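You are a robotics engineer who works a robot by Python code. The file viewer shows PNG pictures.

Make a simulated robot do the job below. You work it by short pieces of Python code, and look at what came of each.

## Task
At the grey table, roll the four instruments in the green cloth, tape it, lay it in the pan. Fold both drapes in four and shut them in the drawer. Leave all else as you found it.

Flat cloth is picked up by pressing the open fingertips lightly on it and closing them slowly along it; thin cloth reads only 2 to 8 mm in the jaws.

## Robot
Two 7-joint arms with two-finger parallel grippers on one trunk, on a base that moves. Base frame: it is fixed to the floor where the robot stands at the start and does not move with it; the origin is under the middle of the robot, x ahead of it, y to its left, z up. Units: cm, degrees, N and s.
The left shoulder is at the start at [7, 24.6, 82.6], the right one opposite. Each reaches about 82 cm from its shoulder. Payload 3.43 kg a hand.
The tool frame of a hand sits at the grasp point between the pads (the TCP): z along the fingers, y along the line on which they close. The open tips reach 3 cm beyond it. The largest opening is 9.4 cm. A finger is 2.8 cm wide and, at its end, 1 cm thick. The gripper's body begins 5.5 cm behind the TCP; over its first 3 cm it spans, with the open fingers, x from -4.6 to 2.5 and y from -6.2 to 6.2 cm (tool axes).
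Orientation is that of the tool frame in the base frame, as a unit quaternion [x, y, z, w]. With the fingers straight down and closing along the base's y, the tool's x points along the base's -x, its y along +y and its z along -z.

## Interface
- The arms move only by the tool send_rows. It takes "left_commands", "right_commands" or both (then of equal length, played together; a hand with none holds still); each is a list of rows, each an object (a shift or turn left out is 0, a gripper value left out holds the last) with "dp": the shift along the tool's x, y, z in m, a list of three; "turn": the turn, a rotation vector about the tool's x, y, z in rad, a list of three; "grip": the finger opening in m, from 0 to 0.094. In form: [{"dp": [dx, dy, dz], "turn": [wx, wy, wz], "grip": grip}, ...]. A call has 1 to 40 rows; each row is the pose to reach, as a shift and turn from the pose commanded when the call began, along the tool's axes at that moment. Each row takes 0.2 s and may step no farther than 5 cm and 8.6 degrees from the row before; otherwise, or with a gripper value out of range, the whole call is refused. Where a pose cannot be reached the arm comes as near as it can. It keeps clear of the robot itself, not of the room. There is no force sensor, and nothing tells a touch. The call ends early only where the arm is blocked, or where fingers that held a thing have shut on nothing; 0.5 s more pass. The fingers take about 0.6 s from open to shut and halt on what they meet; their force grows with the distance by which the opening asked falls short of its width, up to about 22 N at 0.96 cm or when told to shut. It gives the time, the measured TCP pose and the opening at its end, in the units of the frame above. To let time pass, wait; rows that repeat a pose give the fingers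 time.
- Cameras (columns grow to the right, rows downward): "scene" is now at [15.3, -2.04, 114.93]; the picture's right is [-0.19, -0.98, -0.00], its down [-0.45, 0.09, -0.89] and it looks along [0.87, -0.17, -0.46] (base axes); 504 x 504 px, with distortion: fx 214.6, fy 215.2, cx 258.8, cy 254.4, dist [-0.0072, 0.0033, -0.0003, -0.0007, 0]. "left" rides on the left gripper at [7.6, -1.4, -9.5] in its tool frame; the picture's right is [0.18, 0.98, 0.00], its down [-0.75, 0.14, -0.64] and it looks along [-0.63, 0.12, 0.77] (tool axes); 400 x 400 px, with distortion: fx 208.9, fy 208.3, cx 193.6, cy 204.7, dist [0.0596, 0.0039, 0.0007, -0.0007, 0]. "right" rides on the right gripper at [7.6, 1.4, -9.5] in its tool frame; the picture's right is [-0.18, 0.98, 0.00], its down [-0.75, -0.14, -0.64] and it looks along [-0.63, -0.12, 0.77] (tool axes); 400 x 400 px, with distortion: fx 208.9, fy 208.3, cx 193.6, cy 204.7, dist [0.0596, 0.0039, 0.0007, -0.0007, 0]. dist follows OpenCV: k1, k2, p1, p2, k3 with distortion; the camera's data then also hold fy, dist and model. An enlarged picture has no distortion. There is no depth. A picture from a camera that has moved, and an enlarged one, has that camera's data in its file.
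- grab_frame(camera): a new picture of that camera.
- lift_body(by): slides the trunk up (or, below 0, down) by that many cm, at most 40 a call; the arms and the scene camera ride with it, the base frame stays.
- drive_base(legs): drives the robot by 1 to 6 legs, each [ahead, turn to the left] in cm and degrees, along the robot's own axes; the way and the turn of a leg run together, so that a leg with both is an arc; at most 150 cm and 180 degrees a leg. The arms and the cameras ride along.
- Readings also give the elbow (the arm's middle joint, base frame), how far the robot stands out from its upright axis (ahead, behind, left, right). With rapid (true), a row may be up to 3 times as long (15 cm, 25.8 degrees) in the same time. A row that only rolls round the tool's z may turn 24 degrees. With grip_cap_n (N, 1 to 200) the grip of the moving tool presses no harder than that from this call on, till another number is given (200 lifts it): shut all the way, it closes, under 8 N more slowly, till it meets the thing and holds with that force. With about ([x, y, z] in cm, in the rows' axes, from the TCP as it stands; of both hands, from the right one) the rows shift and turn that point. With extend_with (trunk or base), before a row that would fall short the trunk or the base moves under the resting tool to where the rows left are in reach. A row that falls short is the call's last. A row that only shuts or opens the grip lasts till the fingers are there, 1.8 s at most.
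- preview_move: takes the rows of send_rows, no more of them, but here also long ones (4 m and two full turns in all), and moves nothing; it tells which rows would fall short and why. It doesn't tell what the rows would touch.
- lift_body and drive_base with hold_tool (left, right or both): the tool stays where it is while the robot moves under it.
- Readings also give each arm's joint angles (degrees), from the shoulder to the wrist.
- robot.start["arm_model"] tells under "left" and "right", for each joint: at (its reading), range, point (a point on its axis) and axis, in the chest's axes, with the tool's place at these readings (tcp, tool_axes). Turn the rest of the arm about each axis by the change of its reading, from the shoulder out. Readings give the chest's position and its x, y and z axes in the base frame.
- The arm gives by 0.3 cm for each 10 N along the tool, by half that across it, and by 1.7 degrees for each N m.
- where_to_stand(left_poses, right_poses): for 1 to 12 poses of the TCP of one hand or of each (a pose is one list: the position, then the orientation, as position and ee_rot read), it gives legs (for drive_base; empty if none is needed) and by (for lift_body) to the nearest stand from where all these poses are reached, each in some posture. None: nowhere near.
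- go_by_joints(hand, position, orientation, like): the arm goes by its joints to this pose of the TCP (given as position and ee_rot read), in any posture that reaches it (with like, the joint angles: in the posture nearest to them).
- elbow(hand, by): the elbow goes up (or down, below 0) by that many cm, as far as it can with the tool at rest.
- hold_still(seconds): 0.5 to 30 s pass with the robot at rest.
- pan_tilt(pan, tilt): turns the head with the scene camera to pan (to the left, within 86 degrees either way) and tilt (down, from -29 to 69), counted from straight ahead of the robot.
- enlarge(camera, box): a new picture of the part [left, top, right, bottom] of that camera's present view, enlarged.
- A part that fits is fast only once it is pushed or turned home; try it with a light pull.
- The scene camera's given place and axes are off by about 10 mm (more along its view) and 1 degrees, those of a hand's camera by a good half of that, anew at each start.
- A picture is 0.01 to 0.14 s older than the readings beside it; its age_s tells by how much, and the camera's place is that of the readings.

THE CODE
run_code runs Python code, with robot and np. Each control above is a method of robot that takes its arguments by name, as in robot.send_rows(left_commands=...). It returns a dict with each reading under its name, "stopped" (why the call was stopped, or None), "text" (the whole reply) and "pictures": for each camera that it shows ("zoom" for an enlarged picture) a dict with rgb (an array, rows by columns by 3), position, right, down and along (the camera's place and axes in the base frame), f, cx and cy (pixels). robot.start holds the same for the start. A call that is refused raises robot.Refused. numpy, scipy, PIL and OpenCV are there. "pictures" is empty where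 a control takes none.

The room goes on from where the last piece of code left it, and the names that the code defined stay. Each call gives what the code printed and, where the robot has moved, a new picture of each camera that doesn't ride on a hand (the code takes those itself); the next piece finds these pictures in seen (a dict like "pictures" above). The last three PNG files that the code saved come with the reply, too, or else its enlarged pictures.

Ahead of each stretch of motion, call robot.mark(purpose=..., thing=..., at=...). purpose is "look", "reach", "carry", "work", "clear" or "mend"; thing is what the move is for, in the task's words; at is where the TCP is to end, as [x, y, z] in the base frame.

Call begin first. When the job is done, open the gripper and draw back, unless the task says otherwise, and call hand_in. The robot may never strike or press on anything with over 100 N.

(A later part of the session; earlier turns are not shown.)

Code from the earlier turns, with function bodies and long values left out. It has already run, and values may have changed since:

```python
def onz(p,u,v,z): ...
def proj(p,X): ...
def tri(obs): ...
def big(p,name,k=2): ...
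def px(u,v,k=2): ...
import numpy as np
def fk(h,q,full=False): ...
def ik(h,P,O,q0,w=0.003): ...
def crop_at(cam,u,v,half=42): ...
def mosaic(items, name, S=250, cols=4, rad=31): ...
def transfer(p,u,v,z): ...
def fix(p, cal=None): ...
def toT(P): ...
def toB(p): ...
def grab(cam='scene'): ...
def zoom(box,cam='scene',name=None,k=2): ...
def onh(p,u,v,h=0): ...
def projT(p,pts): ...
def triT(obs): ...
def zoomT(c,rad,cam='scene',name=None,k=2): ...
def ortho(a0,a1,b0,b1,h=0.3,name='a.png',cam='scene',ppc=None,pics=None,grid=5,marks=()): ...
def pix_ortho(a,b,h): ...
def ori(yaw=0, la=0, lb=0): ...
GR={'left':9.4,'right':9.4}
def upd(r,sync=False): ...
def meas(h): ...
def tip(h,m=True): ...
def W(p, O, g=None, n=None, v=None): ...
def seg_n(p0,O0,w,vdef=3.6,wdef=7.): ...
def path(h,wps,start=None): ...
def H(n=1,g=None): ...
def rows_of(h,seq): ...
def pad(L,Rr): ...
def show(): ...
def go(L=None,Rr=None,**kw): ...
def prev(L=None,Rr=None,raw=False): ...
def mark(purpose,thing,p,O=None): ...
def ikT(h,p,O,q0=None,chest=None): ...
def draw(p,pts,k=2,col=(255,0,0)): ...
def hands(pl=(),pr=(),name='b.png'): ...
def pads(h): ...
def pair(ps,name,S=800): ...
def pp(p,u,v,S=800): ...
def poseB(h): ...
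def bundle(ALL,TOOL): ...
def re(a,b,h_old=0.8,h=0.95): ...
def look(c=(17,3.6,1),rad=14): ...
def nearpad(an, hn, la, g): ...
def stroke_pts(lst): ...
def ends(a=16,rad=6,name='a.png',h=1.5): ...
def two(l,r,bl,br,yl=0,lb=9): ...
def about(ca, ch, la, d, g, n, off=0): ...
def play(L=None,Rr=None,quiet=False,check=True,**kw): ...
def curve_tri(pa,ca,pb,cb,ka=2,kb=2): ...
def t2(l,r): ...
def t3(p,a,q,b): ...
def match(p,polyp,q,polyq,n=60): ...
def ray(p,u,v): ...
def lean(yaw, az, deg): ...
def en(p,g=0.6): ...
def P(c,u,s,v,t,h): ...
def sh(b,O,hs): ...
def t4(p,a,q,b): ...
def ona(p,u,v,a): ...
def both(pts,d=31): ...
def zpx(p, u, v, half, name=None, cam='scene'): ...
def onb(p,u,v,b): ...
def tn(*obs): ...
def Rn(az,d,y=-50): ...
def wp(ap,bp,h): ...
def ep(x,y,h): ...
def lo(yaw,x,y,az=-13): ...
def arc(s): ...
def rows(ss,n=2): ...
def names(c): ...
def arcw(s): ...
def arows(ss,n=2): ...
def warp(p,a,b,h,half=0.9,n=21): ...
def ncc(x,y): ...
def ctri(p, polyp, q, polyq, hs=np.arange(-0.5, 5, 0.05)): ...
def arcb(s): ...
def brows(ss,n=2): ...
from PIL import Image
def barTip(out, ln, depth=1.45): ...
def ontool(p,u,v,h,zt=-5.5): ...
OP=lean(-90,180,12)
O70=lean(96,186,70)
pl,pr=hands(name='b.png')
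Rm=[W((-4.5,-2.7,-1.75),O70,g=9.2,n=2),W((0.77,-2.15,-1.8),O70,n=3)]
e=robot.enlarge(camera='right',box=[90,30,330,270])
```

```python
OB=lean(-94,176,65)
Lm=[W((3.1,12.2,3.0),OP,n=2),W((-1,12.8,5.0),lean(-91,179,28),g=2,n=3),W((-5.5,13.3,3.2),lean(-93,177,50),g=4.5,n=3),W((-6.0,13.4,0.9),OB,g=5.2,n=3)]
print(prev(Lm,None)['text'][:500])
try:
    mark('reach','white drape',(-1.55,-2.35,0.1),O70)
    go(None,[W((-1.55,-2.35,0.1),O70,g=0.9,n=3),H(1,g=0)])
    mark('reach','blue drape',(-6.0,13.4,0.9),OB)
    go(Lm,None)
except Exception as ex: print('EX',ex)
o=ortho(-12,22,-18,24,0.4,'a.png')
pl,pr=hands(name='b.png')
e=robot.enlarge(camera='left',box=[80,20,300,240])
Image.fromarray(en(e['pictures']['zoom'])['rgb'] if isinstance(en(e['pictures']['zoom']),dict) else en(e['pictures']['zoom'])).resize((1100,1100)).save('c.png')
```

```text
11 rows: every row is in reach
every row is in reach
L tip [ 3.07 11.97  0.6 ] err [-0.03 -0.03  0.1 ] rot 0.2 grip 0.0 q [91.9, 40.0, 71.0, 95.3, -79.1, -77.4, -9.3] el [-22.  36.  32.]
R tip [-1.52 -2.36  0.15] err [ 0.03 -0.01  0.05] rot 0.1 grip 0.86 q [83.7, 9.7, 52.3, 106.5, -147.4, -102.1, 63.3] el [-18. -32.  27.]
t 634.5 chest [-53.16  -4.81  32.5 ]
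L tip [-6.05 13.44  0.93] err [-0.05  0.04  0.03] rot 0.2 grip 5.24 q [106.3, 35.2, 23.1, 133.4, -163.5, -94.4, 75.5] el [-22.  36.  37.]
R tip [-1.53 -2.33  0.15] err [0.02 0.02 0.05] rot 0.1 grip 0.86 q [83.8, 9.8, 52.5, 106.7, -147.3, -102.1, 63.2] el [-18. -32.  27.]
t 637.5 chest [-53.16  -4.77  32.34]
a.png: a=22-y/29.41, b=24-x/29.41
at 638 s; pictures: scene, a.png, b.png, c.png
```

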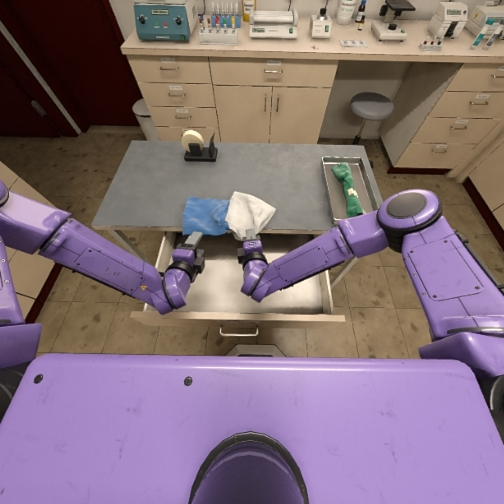

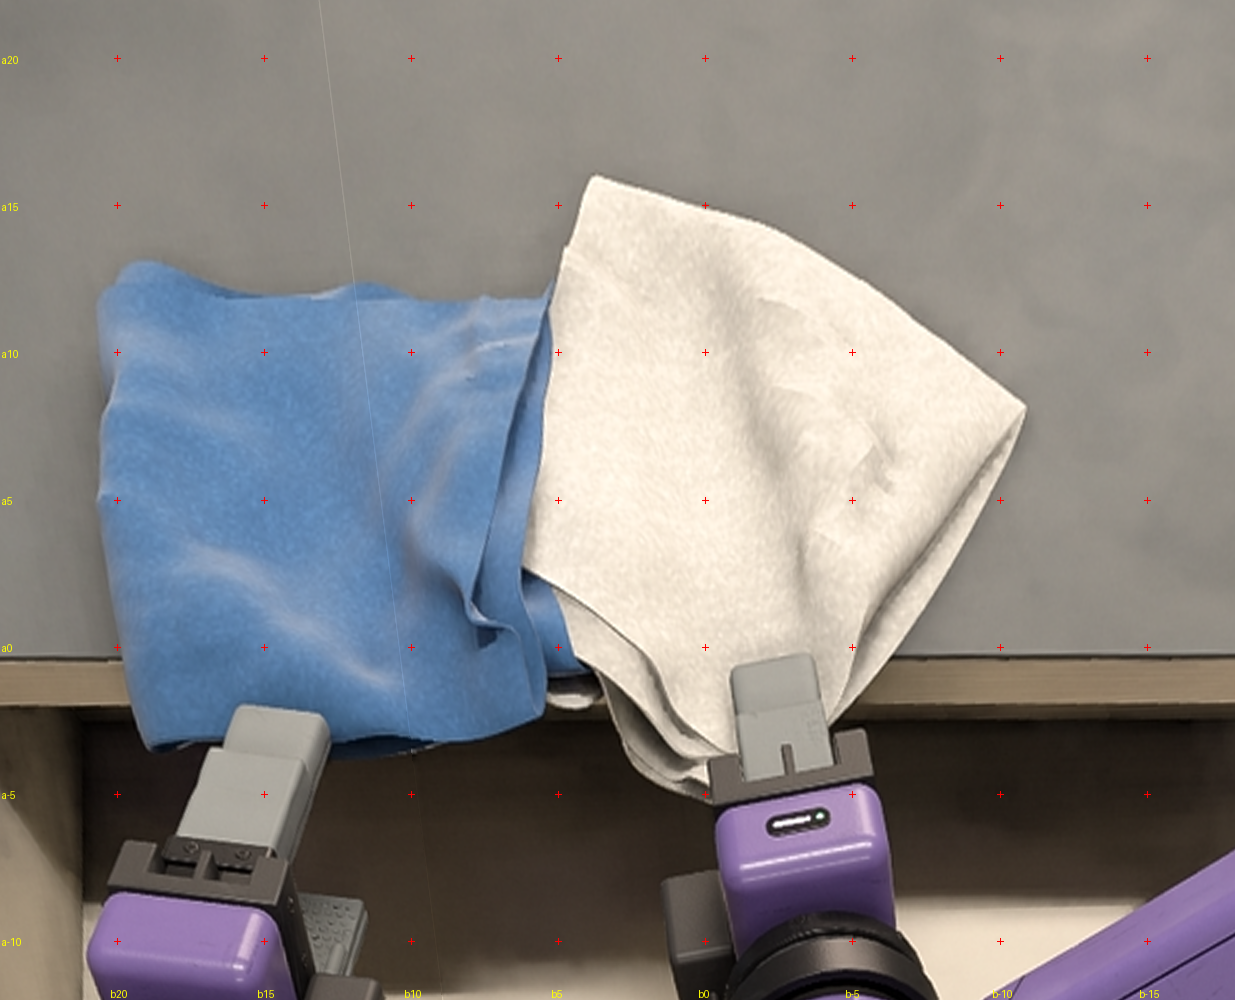

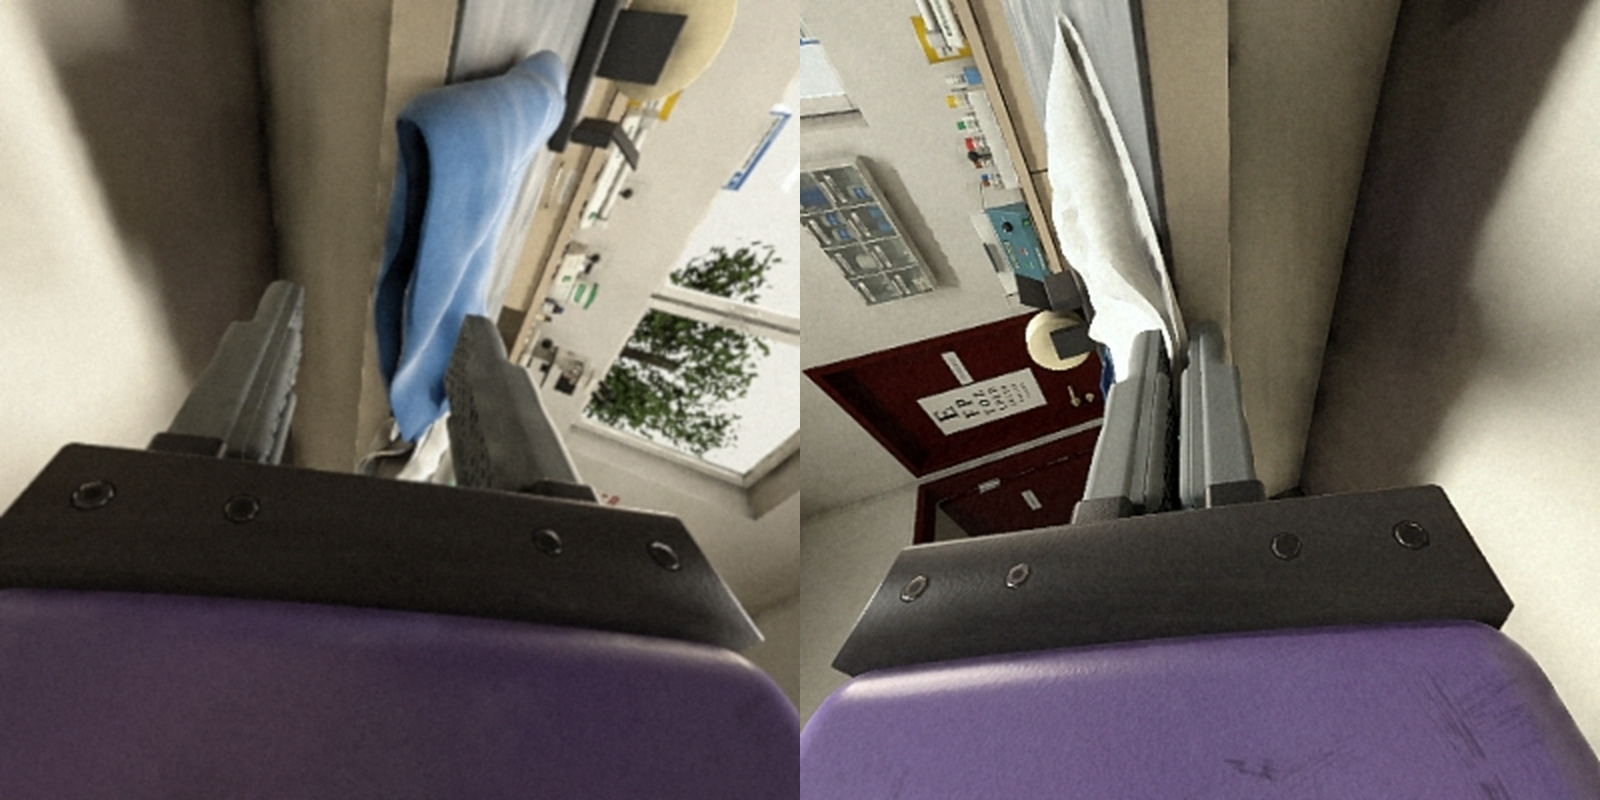

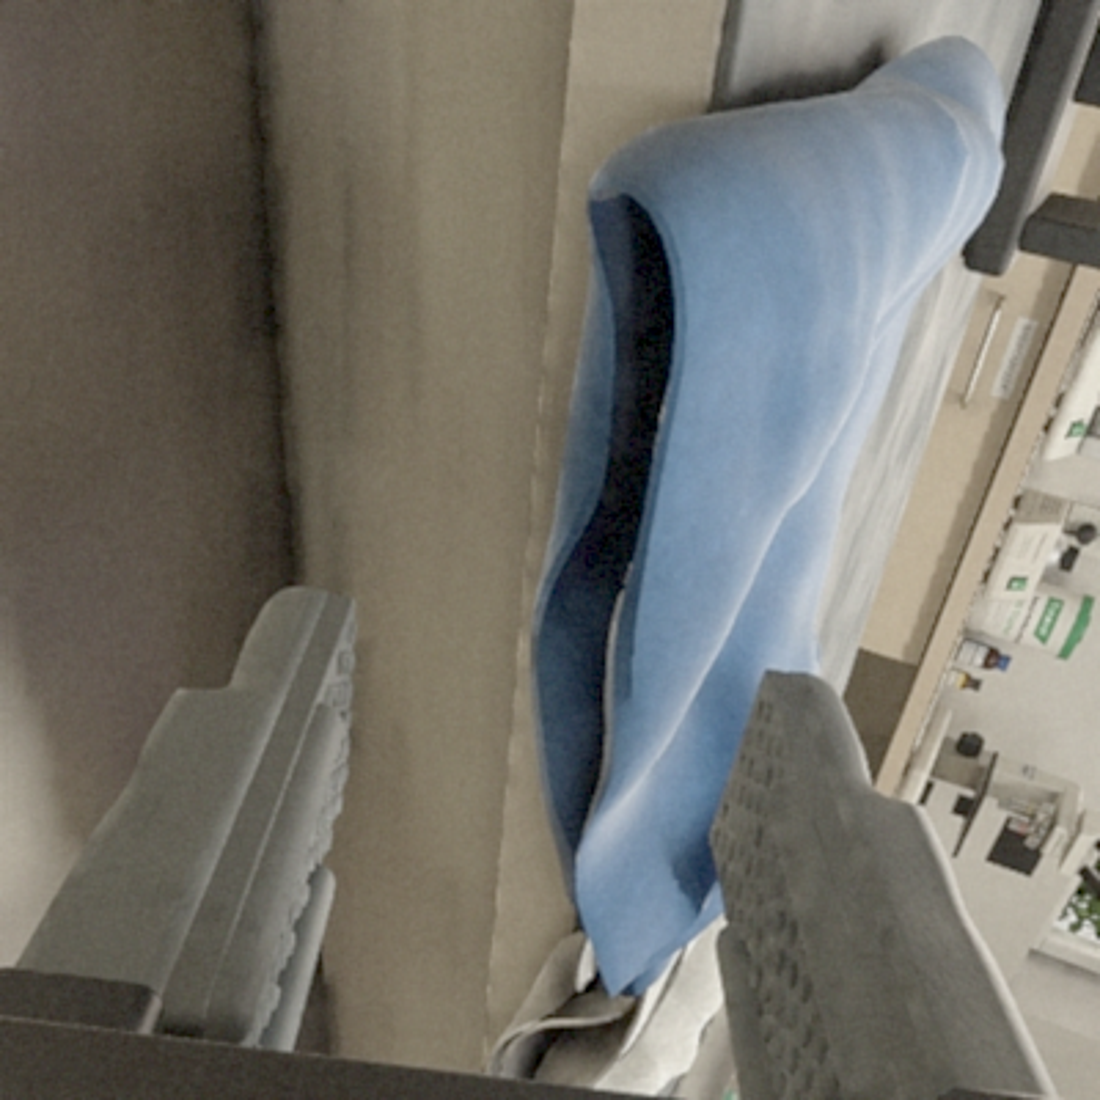

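```python
print(GR)
Lm=[W((-3.0,13.2,0.2),OB,n=2),W((0.2,13.0,0.2),OB,g=5.0,n=2),W((-0.4,13.0,0.35),OB,g=2.6,n=3),W((-0.7,13.0,0.25),OB,g=0.0,n=4),H(1)]
print(prev(Lm,None)['text'][:500])
try:
    mark('reach','blue drape',(-0.7,13.0,0.25),OB)
    go(Lm,None)
except Exception as ex: print('EX',ex)
o=ortho(-12,22,-18,24,0.4,'a.png')
pl,pr=hands(name='b.png')
```

```text
{'left': 5.2, 'right': 0.0}
12 rows: every row is in reach
every row is in reach
L tip [-0.74 13.04  0.35] err [-0.04  0.04  0.1 ] rot 0.2 grip 0.66 q [107.2, 31.0, 24.8, 124.4, -163.3, -84.5, 73.8] el [-21.  34.  37.]
R tip [-1.51 -2.35  0.14] err [0.04 0.   0.04] rot 0.1 grip 0.86 q [83.8, 9.8, 52.4, 106.7, -147.3, -102.1, 63.2] el [-18. -32.  27.]
t 641.4 chest [-53.15  -4.8   32.34]
a.png: a=22-y/29.41, b=24-x/29.41
at 641 s; pictures: scene, a.png, b.png
```

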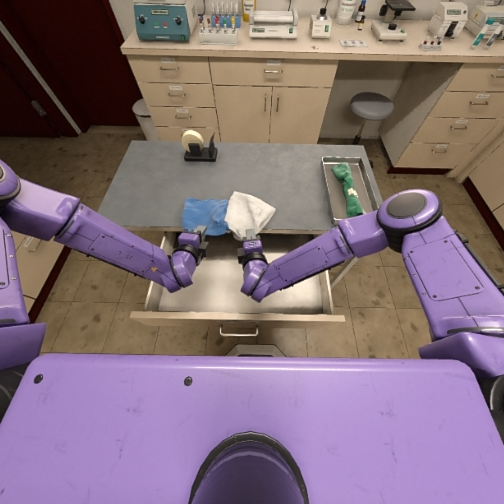

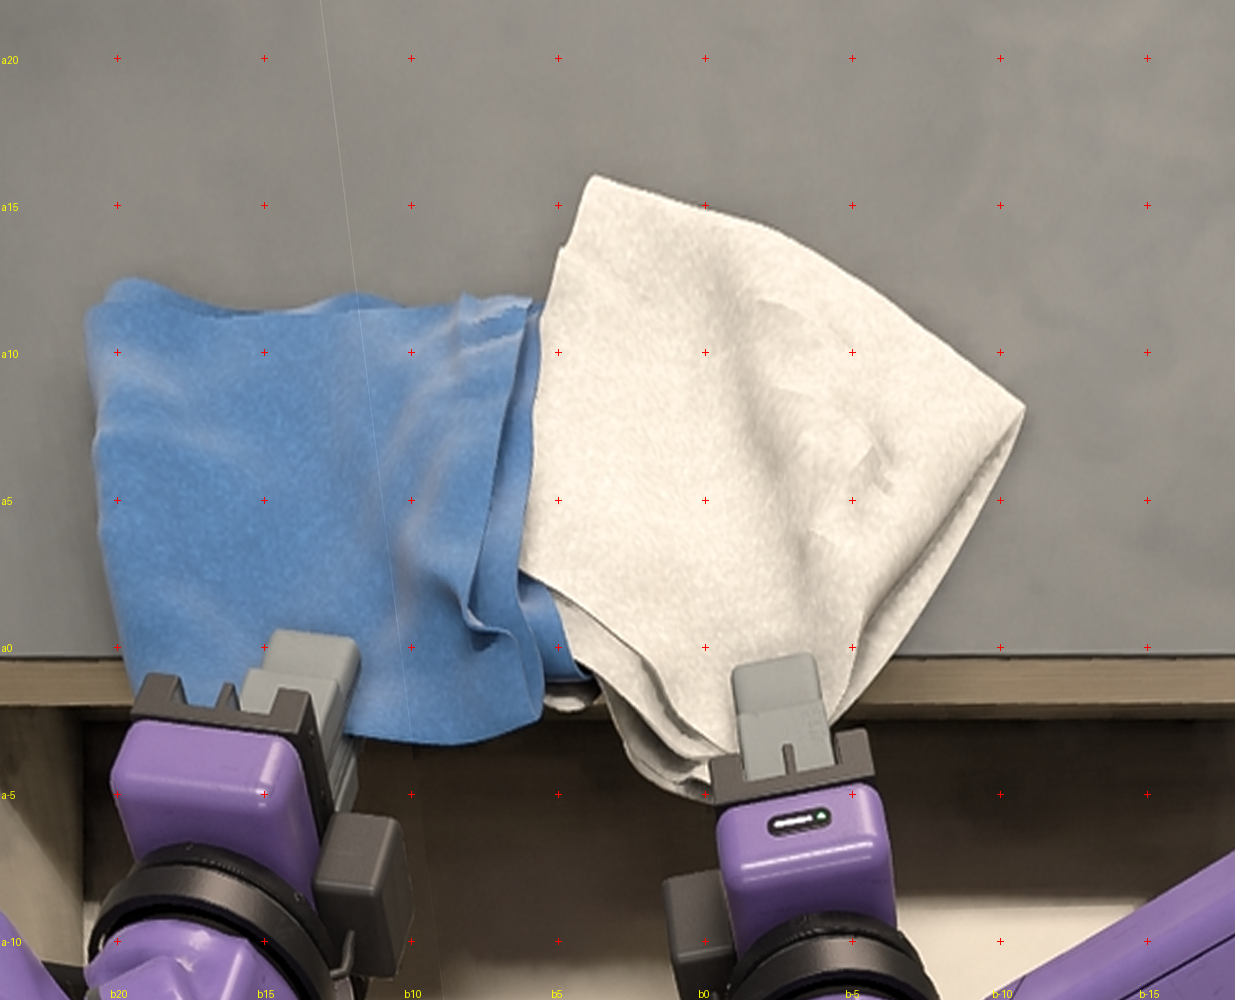

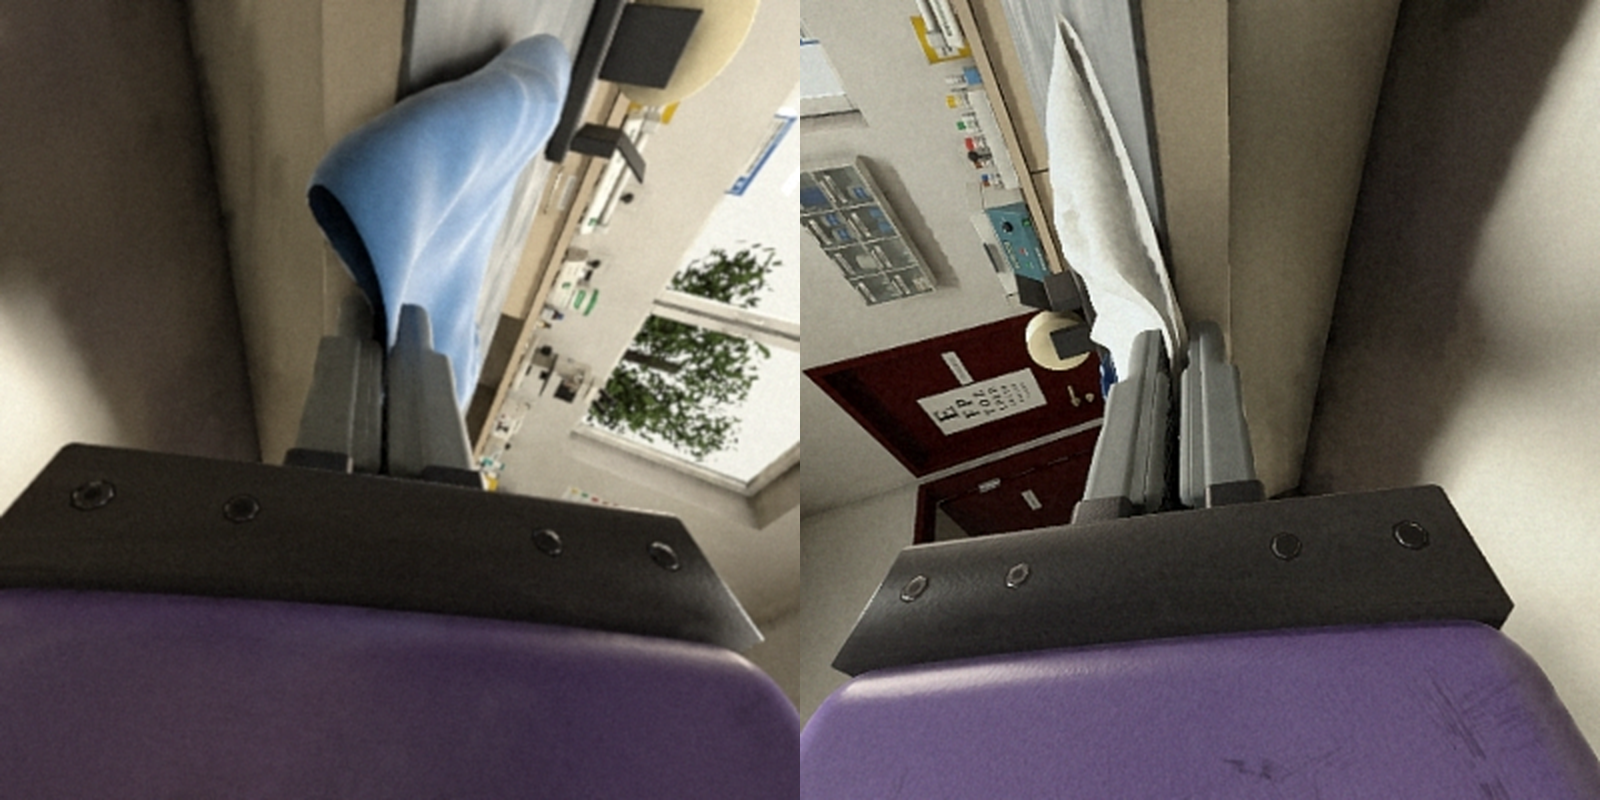

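```python
def both(d,h,lnL,lnR,n,sp=0.0):
    return W((-0.7+d,13.0+sp,h+0.1),lean(-94,176,lnL),n=n),W((-1.55+d,-2.35-sp,h),lean(96,186,lnR),n=n)
seq=[both(-4.5,-0.8,62,65,2),both(-9,-4.0,51,52,2,0.1),both(-12.3,-7.3,38,38,2,0.2),both(-14.2,-9.3,27,27,2,0.3)]
Lm=[s[0] for s in seq];Rm=[s[1] for s in seq]
fin=both(-15.6,-10.9,18,17,2,0.3)
print(prev(Lm+[fin[0]],Rm+[fin[1]])['text'][:800])
```

```text
10 rows: every row is in reach
every row is in reach
at 641 s; pictures: scene
```

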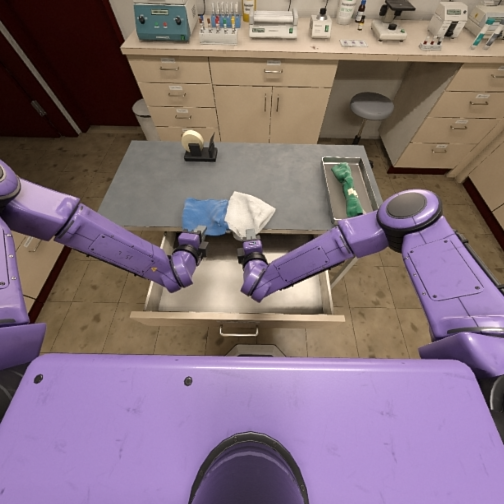

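```python
try:
    mark('carry','both drapes',(-15.75,-2.65,-9.3),lean(96,186,27))
    go(Lm,Rm)
except Exception as ex: print('EX',ex)
z=zoomT((-7,4,-9),22,'scene','a.png')
pl,pr=hands(name='b.png')
```

```text
L tip [-14.93  13.34  -9.12] err [-0.03  0.04  0.08] rot 0.3 grip 0.66 q [109.8, 26.7, 21.4, 132.1, -143.0, -58.0, 58.4] el [-20.  32.  39.]
R tip [-15.73  -2.58  -9.25] err [0.02 0.07 0.05] rot 0.3 grip 0.86 q [77.5, 12.7, 60.9, 113.1, -116.6, -89.4, 48.1] el [-18. -33.  25.]
t 643.7 chest [-53.17  -4.79  32.3 ]
at 644 s; pictures: scene, a.png, b.png
```

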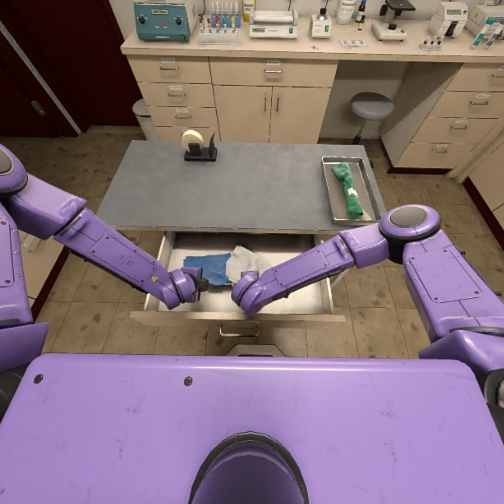

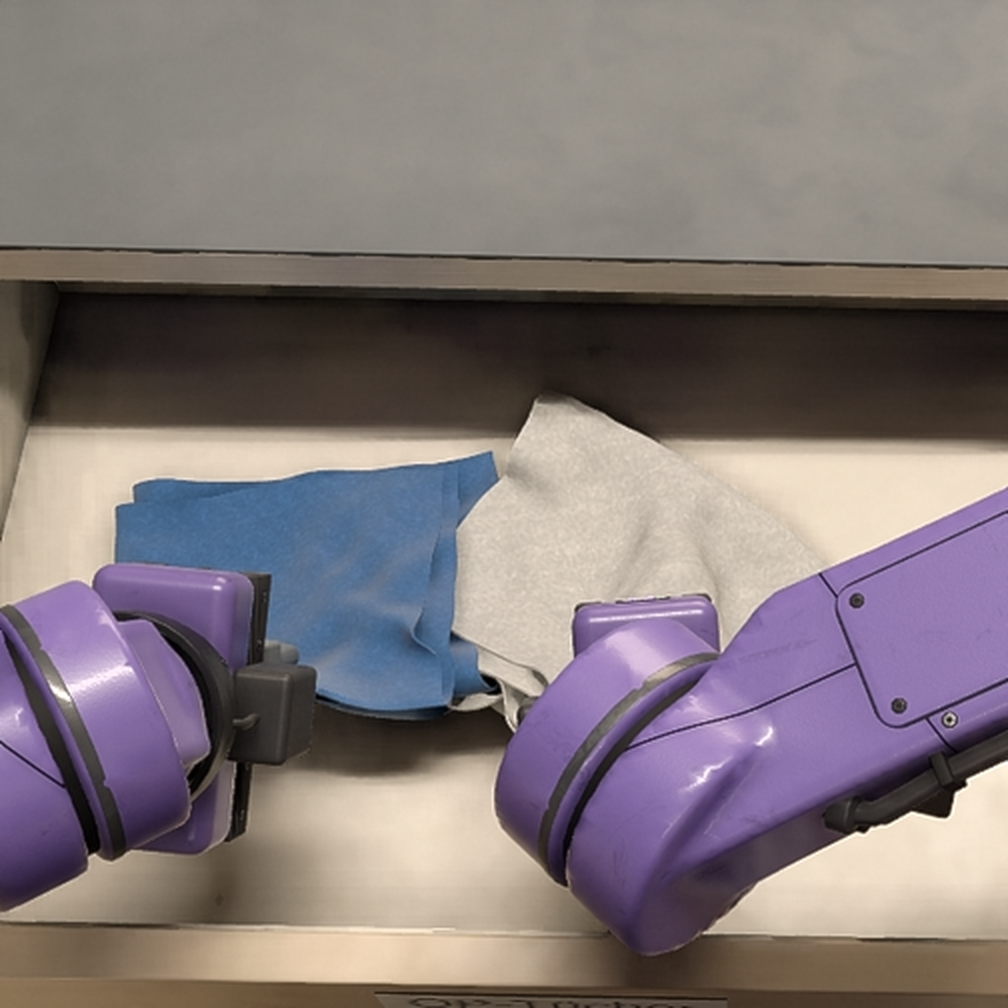

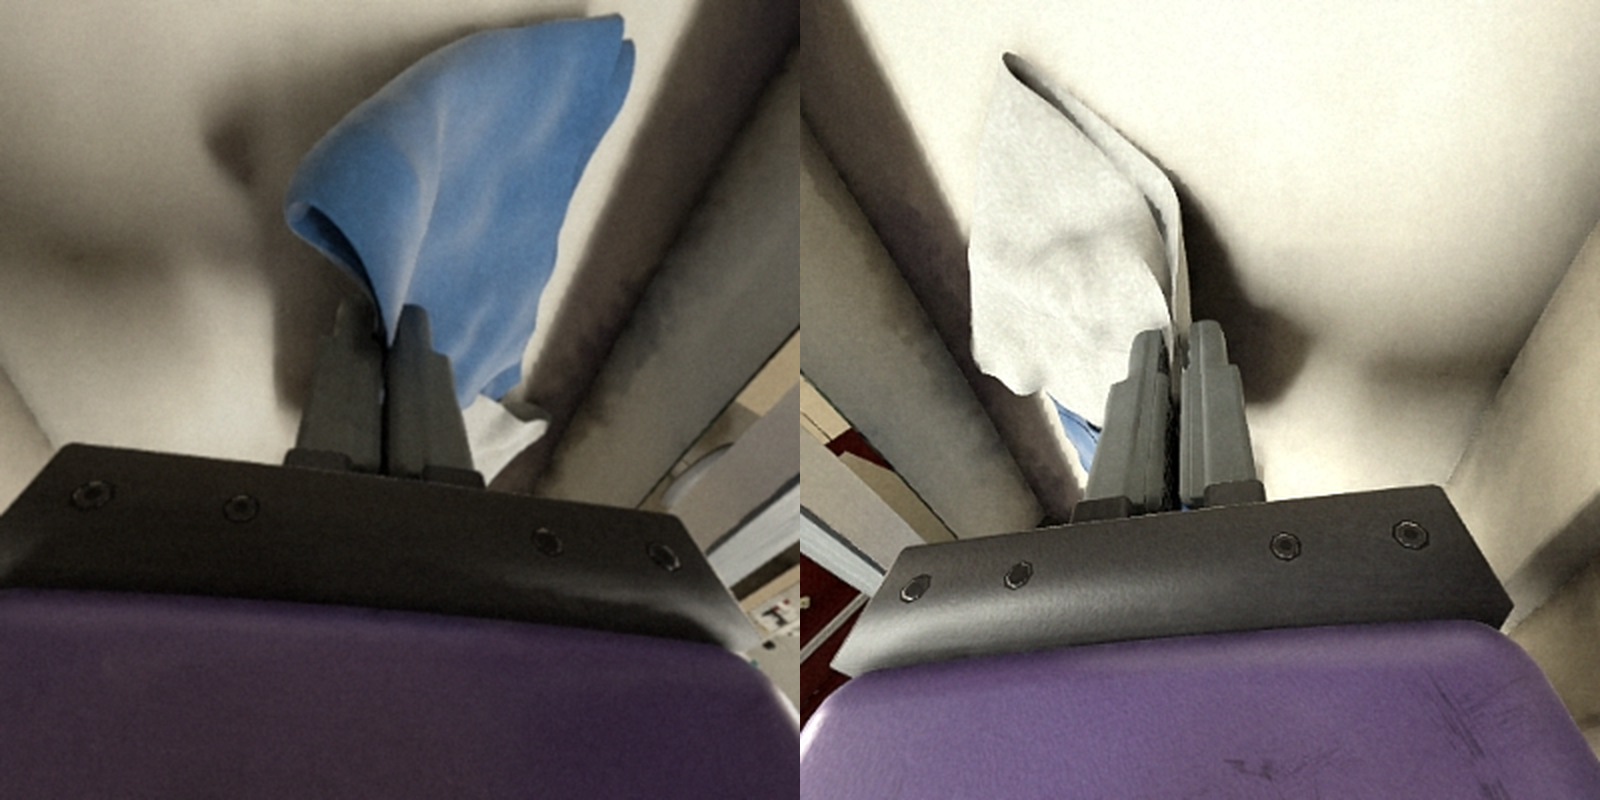

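```python
a1=both(-14.7,-10.4,24,23,2,0.3)
OLr=lean(-94,176,24);ORr=lean(96,186,23)
Lm=[H(2,g=2.4),W((-16.8,13.4,-7.2),OLr,n=2),W((-20.5,13.9,-4.2),lean(-94,170,20),n=2),W((-22,18,2),lean(-94,150,12),g=1.0,n=3)]
Rm=[H(2,g=2.6),W((-17.6,-2.8,-7.2),ORr,n=2),W((-21.5,-3.4,-4.0),lean(96,190,18),n=2),W((-21,-11,3),lean(96,215,12),g=1.0,n=3)]
print(prev([a1[0]]+Lm,[a1[1]]+Rm)['text'][:800])
```

```text
11 rows: left hand would fall short: row 8, 9, 10, 11 (row 8: joint 4 at its end (1 is at the shoulder); short by 0.8 cm and 1.0 degrees; the last pose is in reach with the trunk moved by -25.0 cm; with extend_with the robot looks for a place from which the rows are in reach)
left hand would fall short: row 8, 9, 10, 11 (row 8: joint 4 at its end (1 is at the shoulder); short by 0.8 cm and 1.0 degrees; the last pose is in reach with the trunk moved by -25.0 cm; with extend_with the robot looks for a place from which the rows are in reach)
at 644 s; pictures: scene
```

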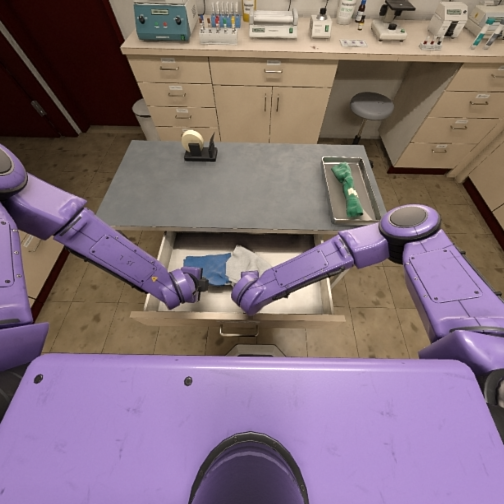

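```python
Lm=[H(2,g=2.4),W((-16.9,13.4,-7.4),lean(-94,176,22),n=2),W((-19.5,13.8,-5.2),lean(-94,172,14),n=2),W((-17,21,1),lean(-94,110,8),g=1.0,n=3)]
t=prev([a1[0]]+Lm,[a1[1]]+Rm)['text'];print(t[:800])
if 'fall short' not in t:
  try:
    mark('carry','both drapes',(-16.25,-2.65,-10.4),ORr)
    go([a1[0]],[a1[1]])
    mark('clear','both drapes',(-21,-11,3),lean(96,215,12))
    go(Lm,Rm)
  except Exception as ex: print('EX',ex)
  z=zoomT((-10,4,-12),20,'scene','a.png')
  pl,pr=hands(name='b.png')
  o=ortho(-26,6,-18,24,-12.4,'c.png')
```

```text
11 rows: every row is in reach
every row is in reach
L tip [-15.39  13.32 -10.24] err [0.01 0.02 0.06] rot 0.4 grip 0.66 q [108.8, 25.2, 21.4, 130.4, -141.2, -55.2, 56.7] el [-20.  31.  38.]
R tip [-16.18  -2.63 -10.33] err [0.07 0.02 0.07] rot 0.2 grip 0.86 q [76.8, 12.7, 61.3, 111.2, -113.8, -86.6, 44.3] el [-18. -33.  24.]
t 644.7 chest [-53.16  -4.8   32.28]
L tip [-17.12  20.93   1.04] err [-0.12 -0.07  0.04] rot 0.1 grip 0.99 q [145.7, -4.4, -8.9, 134.4, -126.1, 22.0, 17.6] el [-27.  18.  55.]
R tip [-20.98 -11.15   3.05] err [ 0.02 -0.15  0.05] rot 0.3 grip 0.92 q [91.5, 41.3, 72.0, 139.3, -88.4, -87.2, 31.2] el [-22. -46.  32.]
t 648.5 chest [-53.16  -4.84  32.35]
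c.png: a=6-y/30.95, b=24-x/30.95
at 649 s; pictures: scene, a.png, b.png, c.png
```

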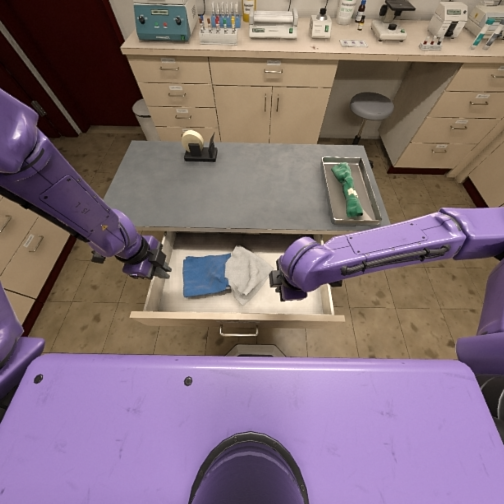

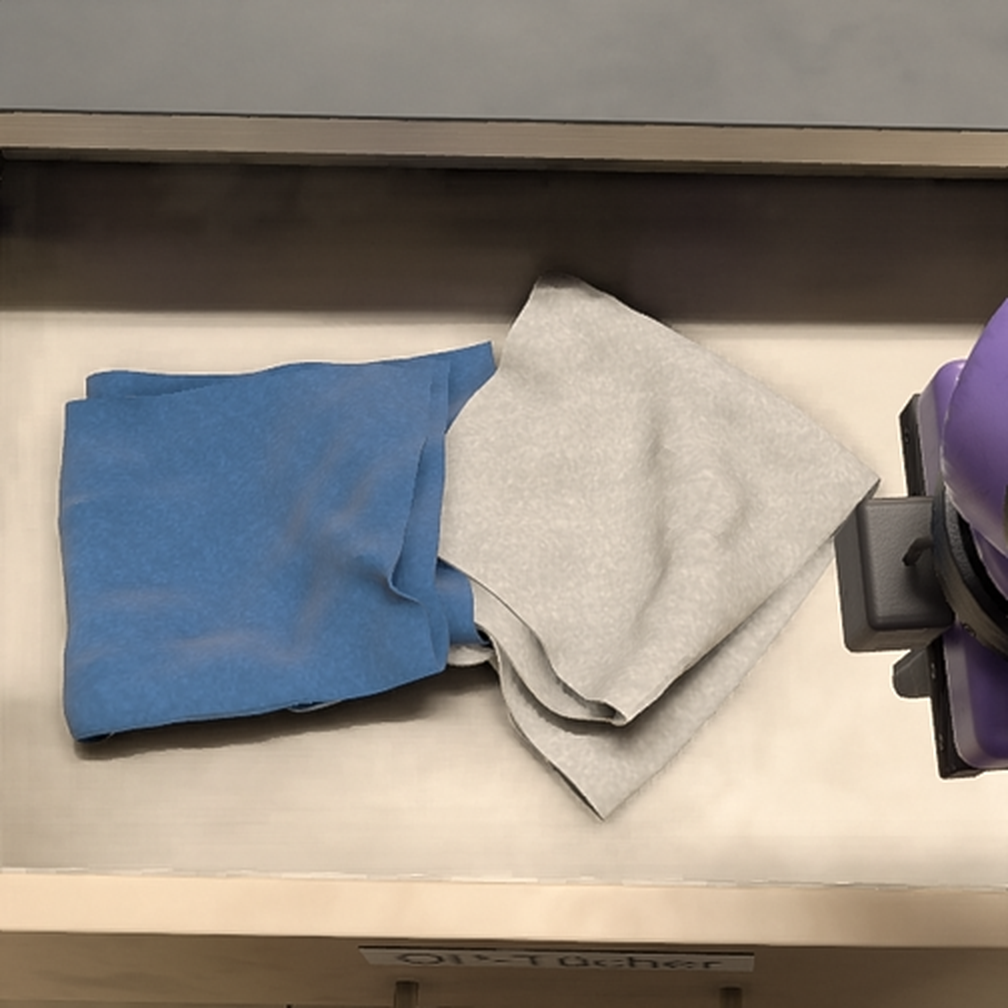

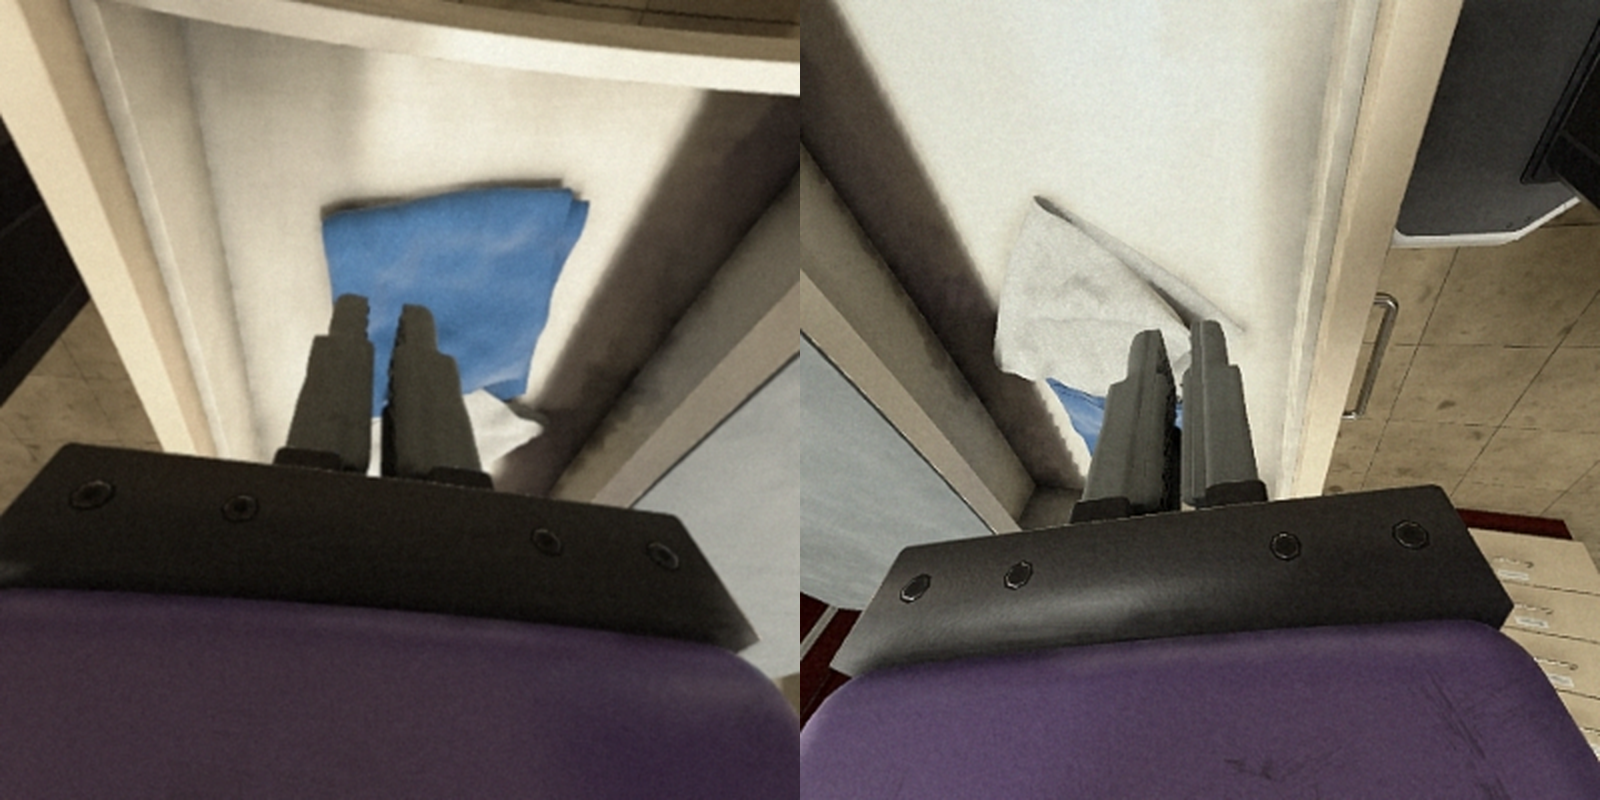

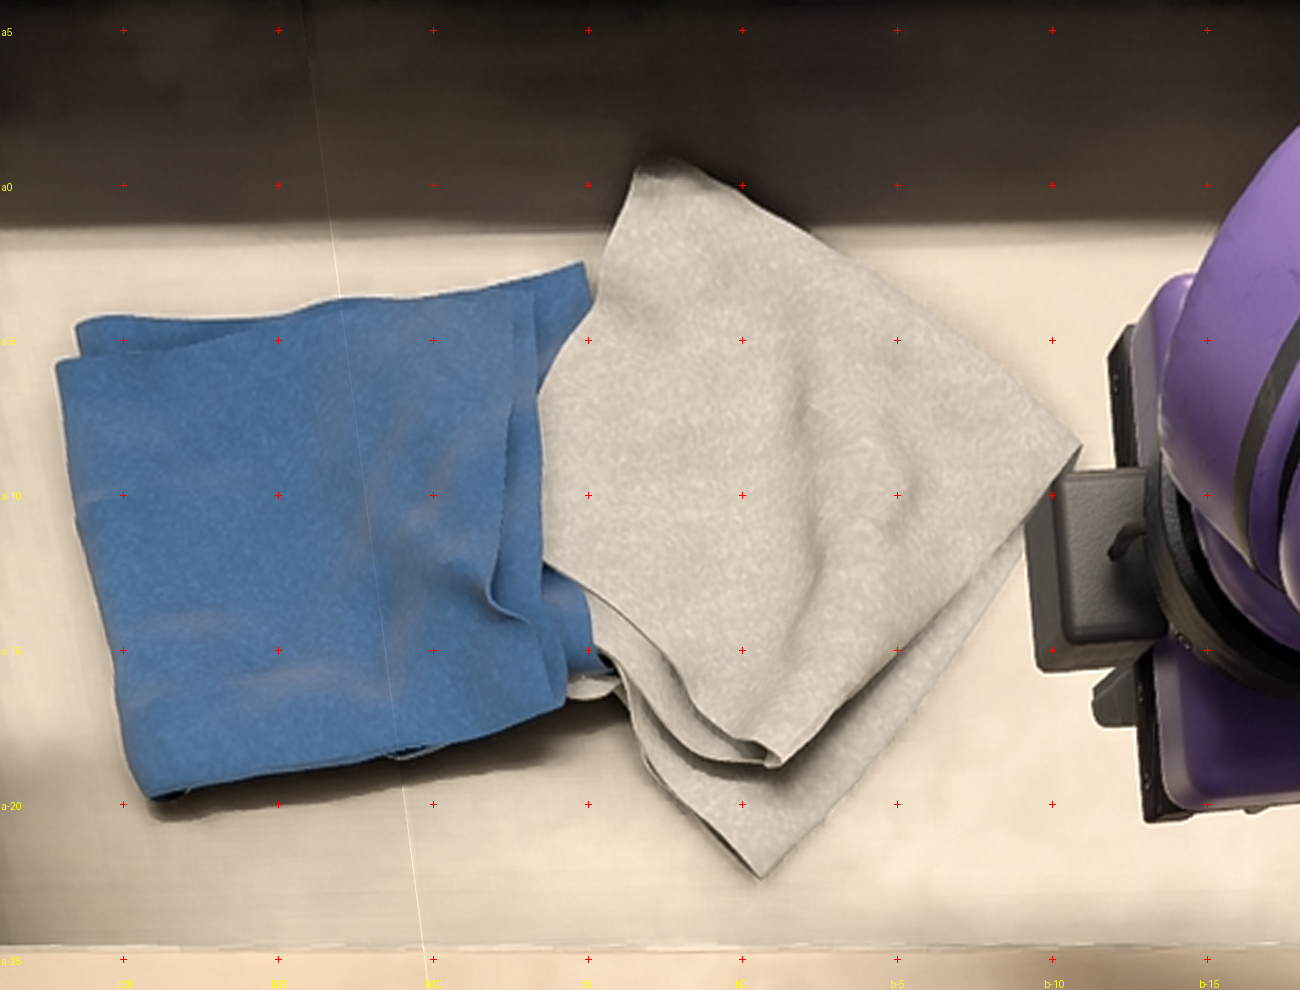

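```python
def bt(out,ln,depth=1.3):
    p=barTip(out,ln,depth); return (p[0],0.2,p[2])
RO=lambda ln: lean(90,180,ln)
Ra=[W((-27,-5,0.3),lean(92,0,4),g=2.2,n=3),W((-31.4,-0.6,-1.4),lean(90,0,3),n=2),W((-31.8,0.2,-5.5),RO(2),n=2),W((-31.7,0.2,-9.0),RO(8),n=1),W(bt(33.0,13),RO(13),n=2),H(1,g=0)]
Rp=[]
for out,ln,n in [(30,20,3),(25,30,2),(19,40,3),(13,51,3),(7,60,3),(2,63,3),(-0.3,63,3)]:
    Rp.append(W(bt(out,ln),RO(ln),n=n))
print(prev(None,Ra+Rp)['text'][:1000])
print(np.round(onh(z,397/2,995/2,-10.05),1),np.round(onh(z,732/2,998/2,-10.05),1))
s=grab('scene'); zz=zoomT((-30,0,-8),9,'scene','a.png')
```

```text
31 rows: every row is in reach
every row is in reach
[-29.2   5.9 -10.1] [-29.1  -5.4 -10.1]
at 649 s; pictures: scene, a.png
```

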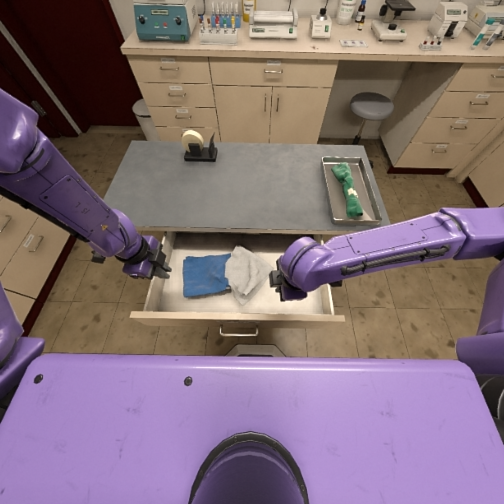

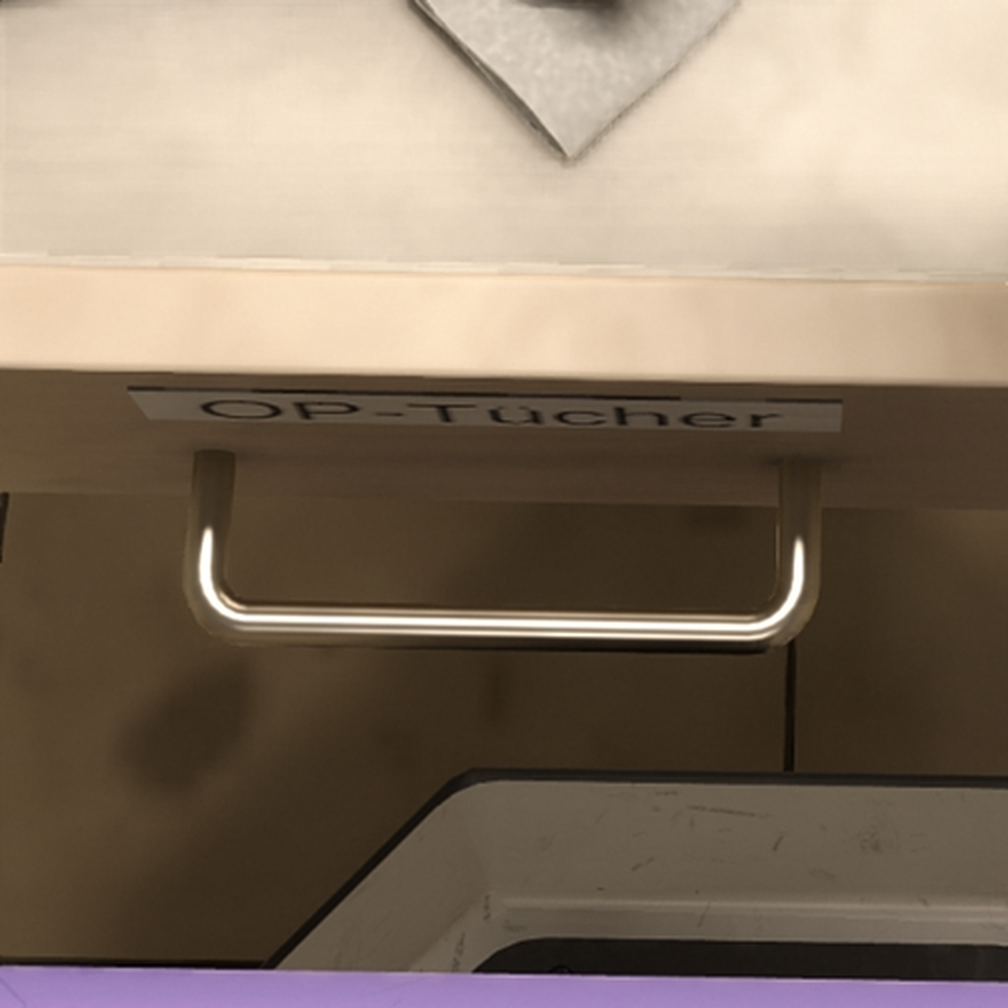

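```python
pb=onh(zz,500/2,628/2,-10.05); print(np.round(pb,2))
da=float(np.clip(pb[0]+31.6,-0.5,0.5))*0.5
print(da)
Ra=[W((-27,-5,0.3),lean(92,0,4),g=2.2,n=3),W((-31.4+da,-0.6,-1.4),lean(90,0,3),n=2),W((-31.8+da,0.2,-5.5),RO(2),n=2),W((-31.7+da,0.2,-9.0),RO(8),n=2),W(bt(33.0-da,13),RO(13),n=2),H(1,g=0)]
try:
    mark('reach','drawer handle',bt(33.0,13),RO(13))
    go(None,Ra)
except Exception as ex: print('EX',ex)
pl,pr=hands(name='b.png')
```

```text
[-31.77   0.08 -10.05]
-0.08583455542393992
L tip [-17.07  20.94   1.01] err [-0.07 -0.06  0.01] rot 0.1 grip 0.99 q [145.6, -4.4, -8.9, 134.4, -126.1, 21.9, 17.6] el [-27.  18.  55.]
R tip [-31.26   0.11 -11.31] err [ 0.13 -0.09  0.01] rot 0.4 grip 0.77 q [78.6, -5.5, 54.7, 116.2, -101.4, -89.1, 70.7] el [-18. -24.  25.]
t 651.6 chest [-53.1   -4.81  32.36]
at 652 s; pictures: scene, b.png
```

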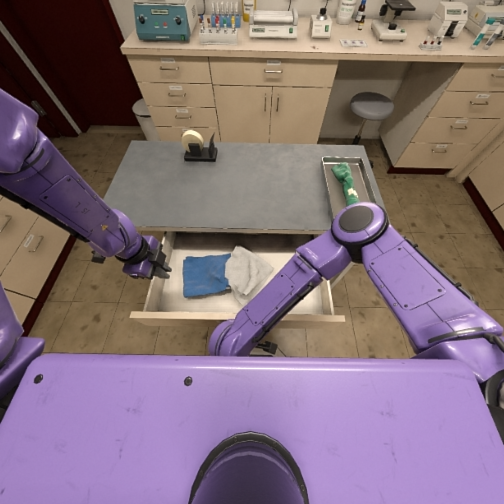

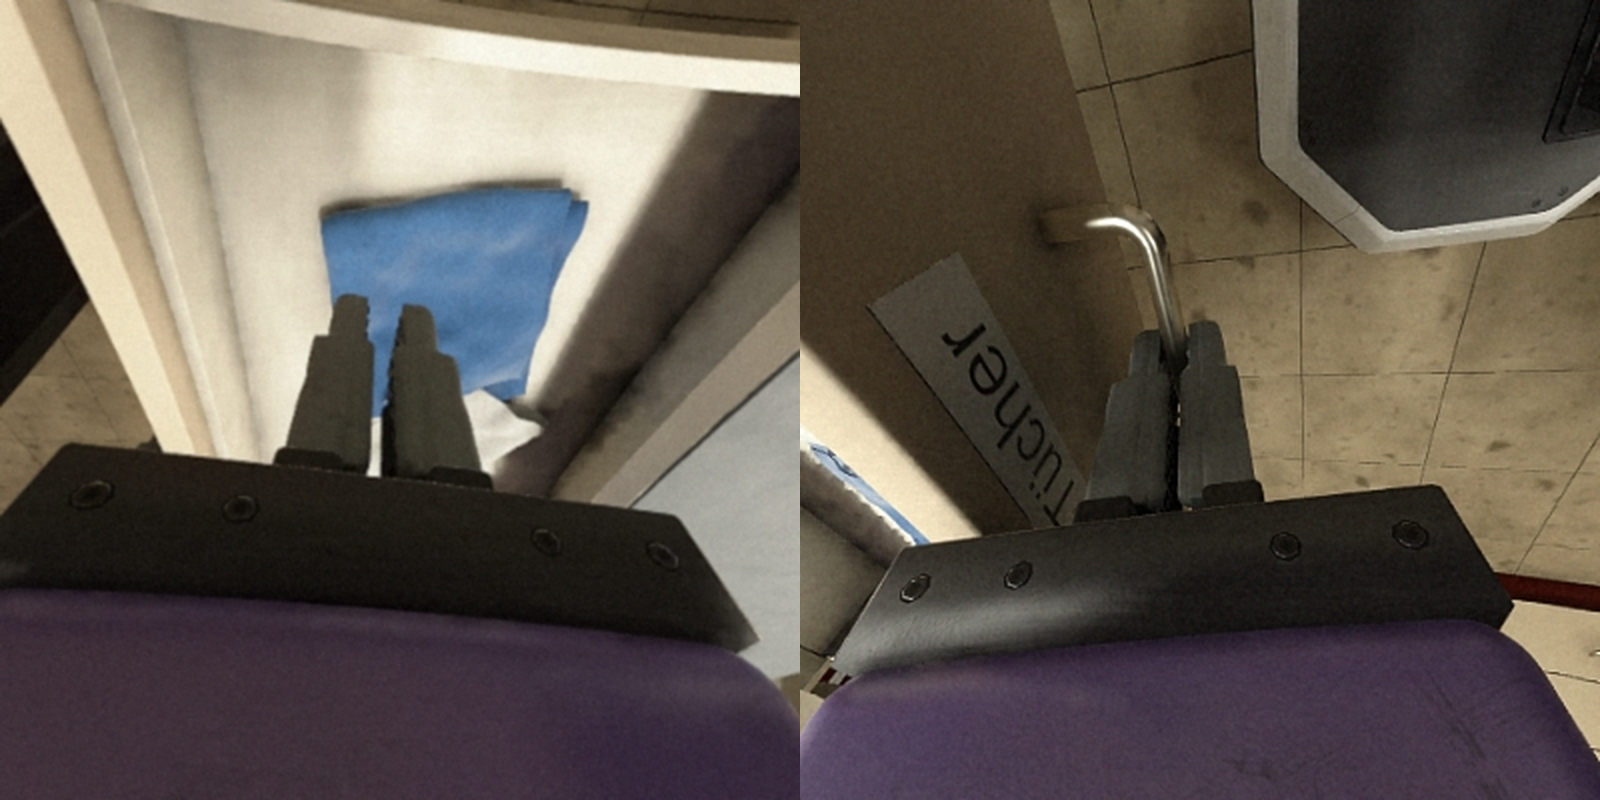

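```python
Rp=[W(bt(out,ln),RO(ln),n=n) for out,ln,n in [(31,17,2),(25,30,4),(17,44,4)]]
try:
    mark('work','drawer',bt(-0.8,63),RO(63))
    go(None,Rp)
except Exception as ex: print('EX',ex)
z=zoomT((-3,4,-10),22,'scene','a.png')
pl,pr=hands(name='b.png')
```

```text
L tip [-17.17  20.96   1.06] err [-0.17 -0.04  0.06] rot 0.1 grip 0.99 q [145.7, -4.4, -9.0, 134.4, -126.1, 22.0, 17.6] el [-27.  18.  55.]
R tip [-15.28   0.12 -11.01] err [-0.58 -0.08 -0.03] rot 0.8 grip 0.79 q [82.4, -9.0, 46.1, 104.1, -117.4, -97.3, 78.0] el [-18. -23.  27.]
t 654.1 chest [-53.26  -4.79  32.34]
at 654 s; pictures: scene, a.png, b.png
```

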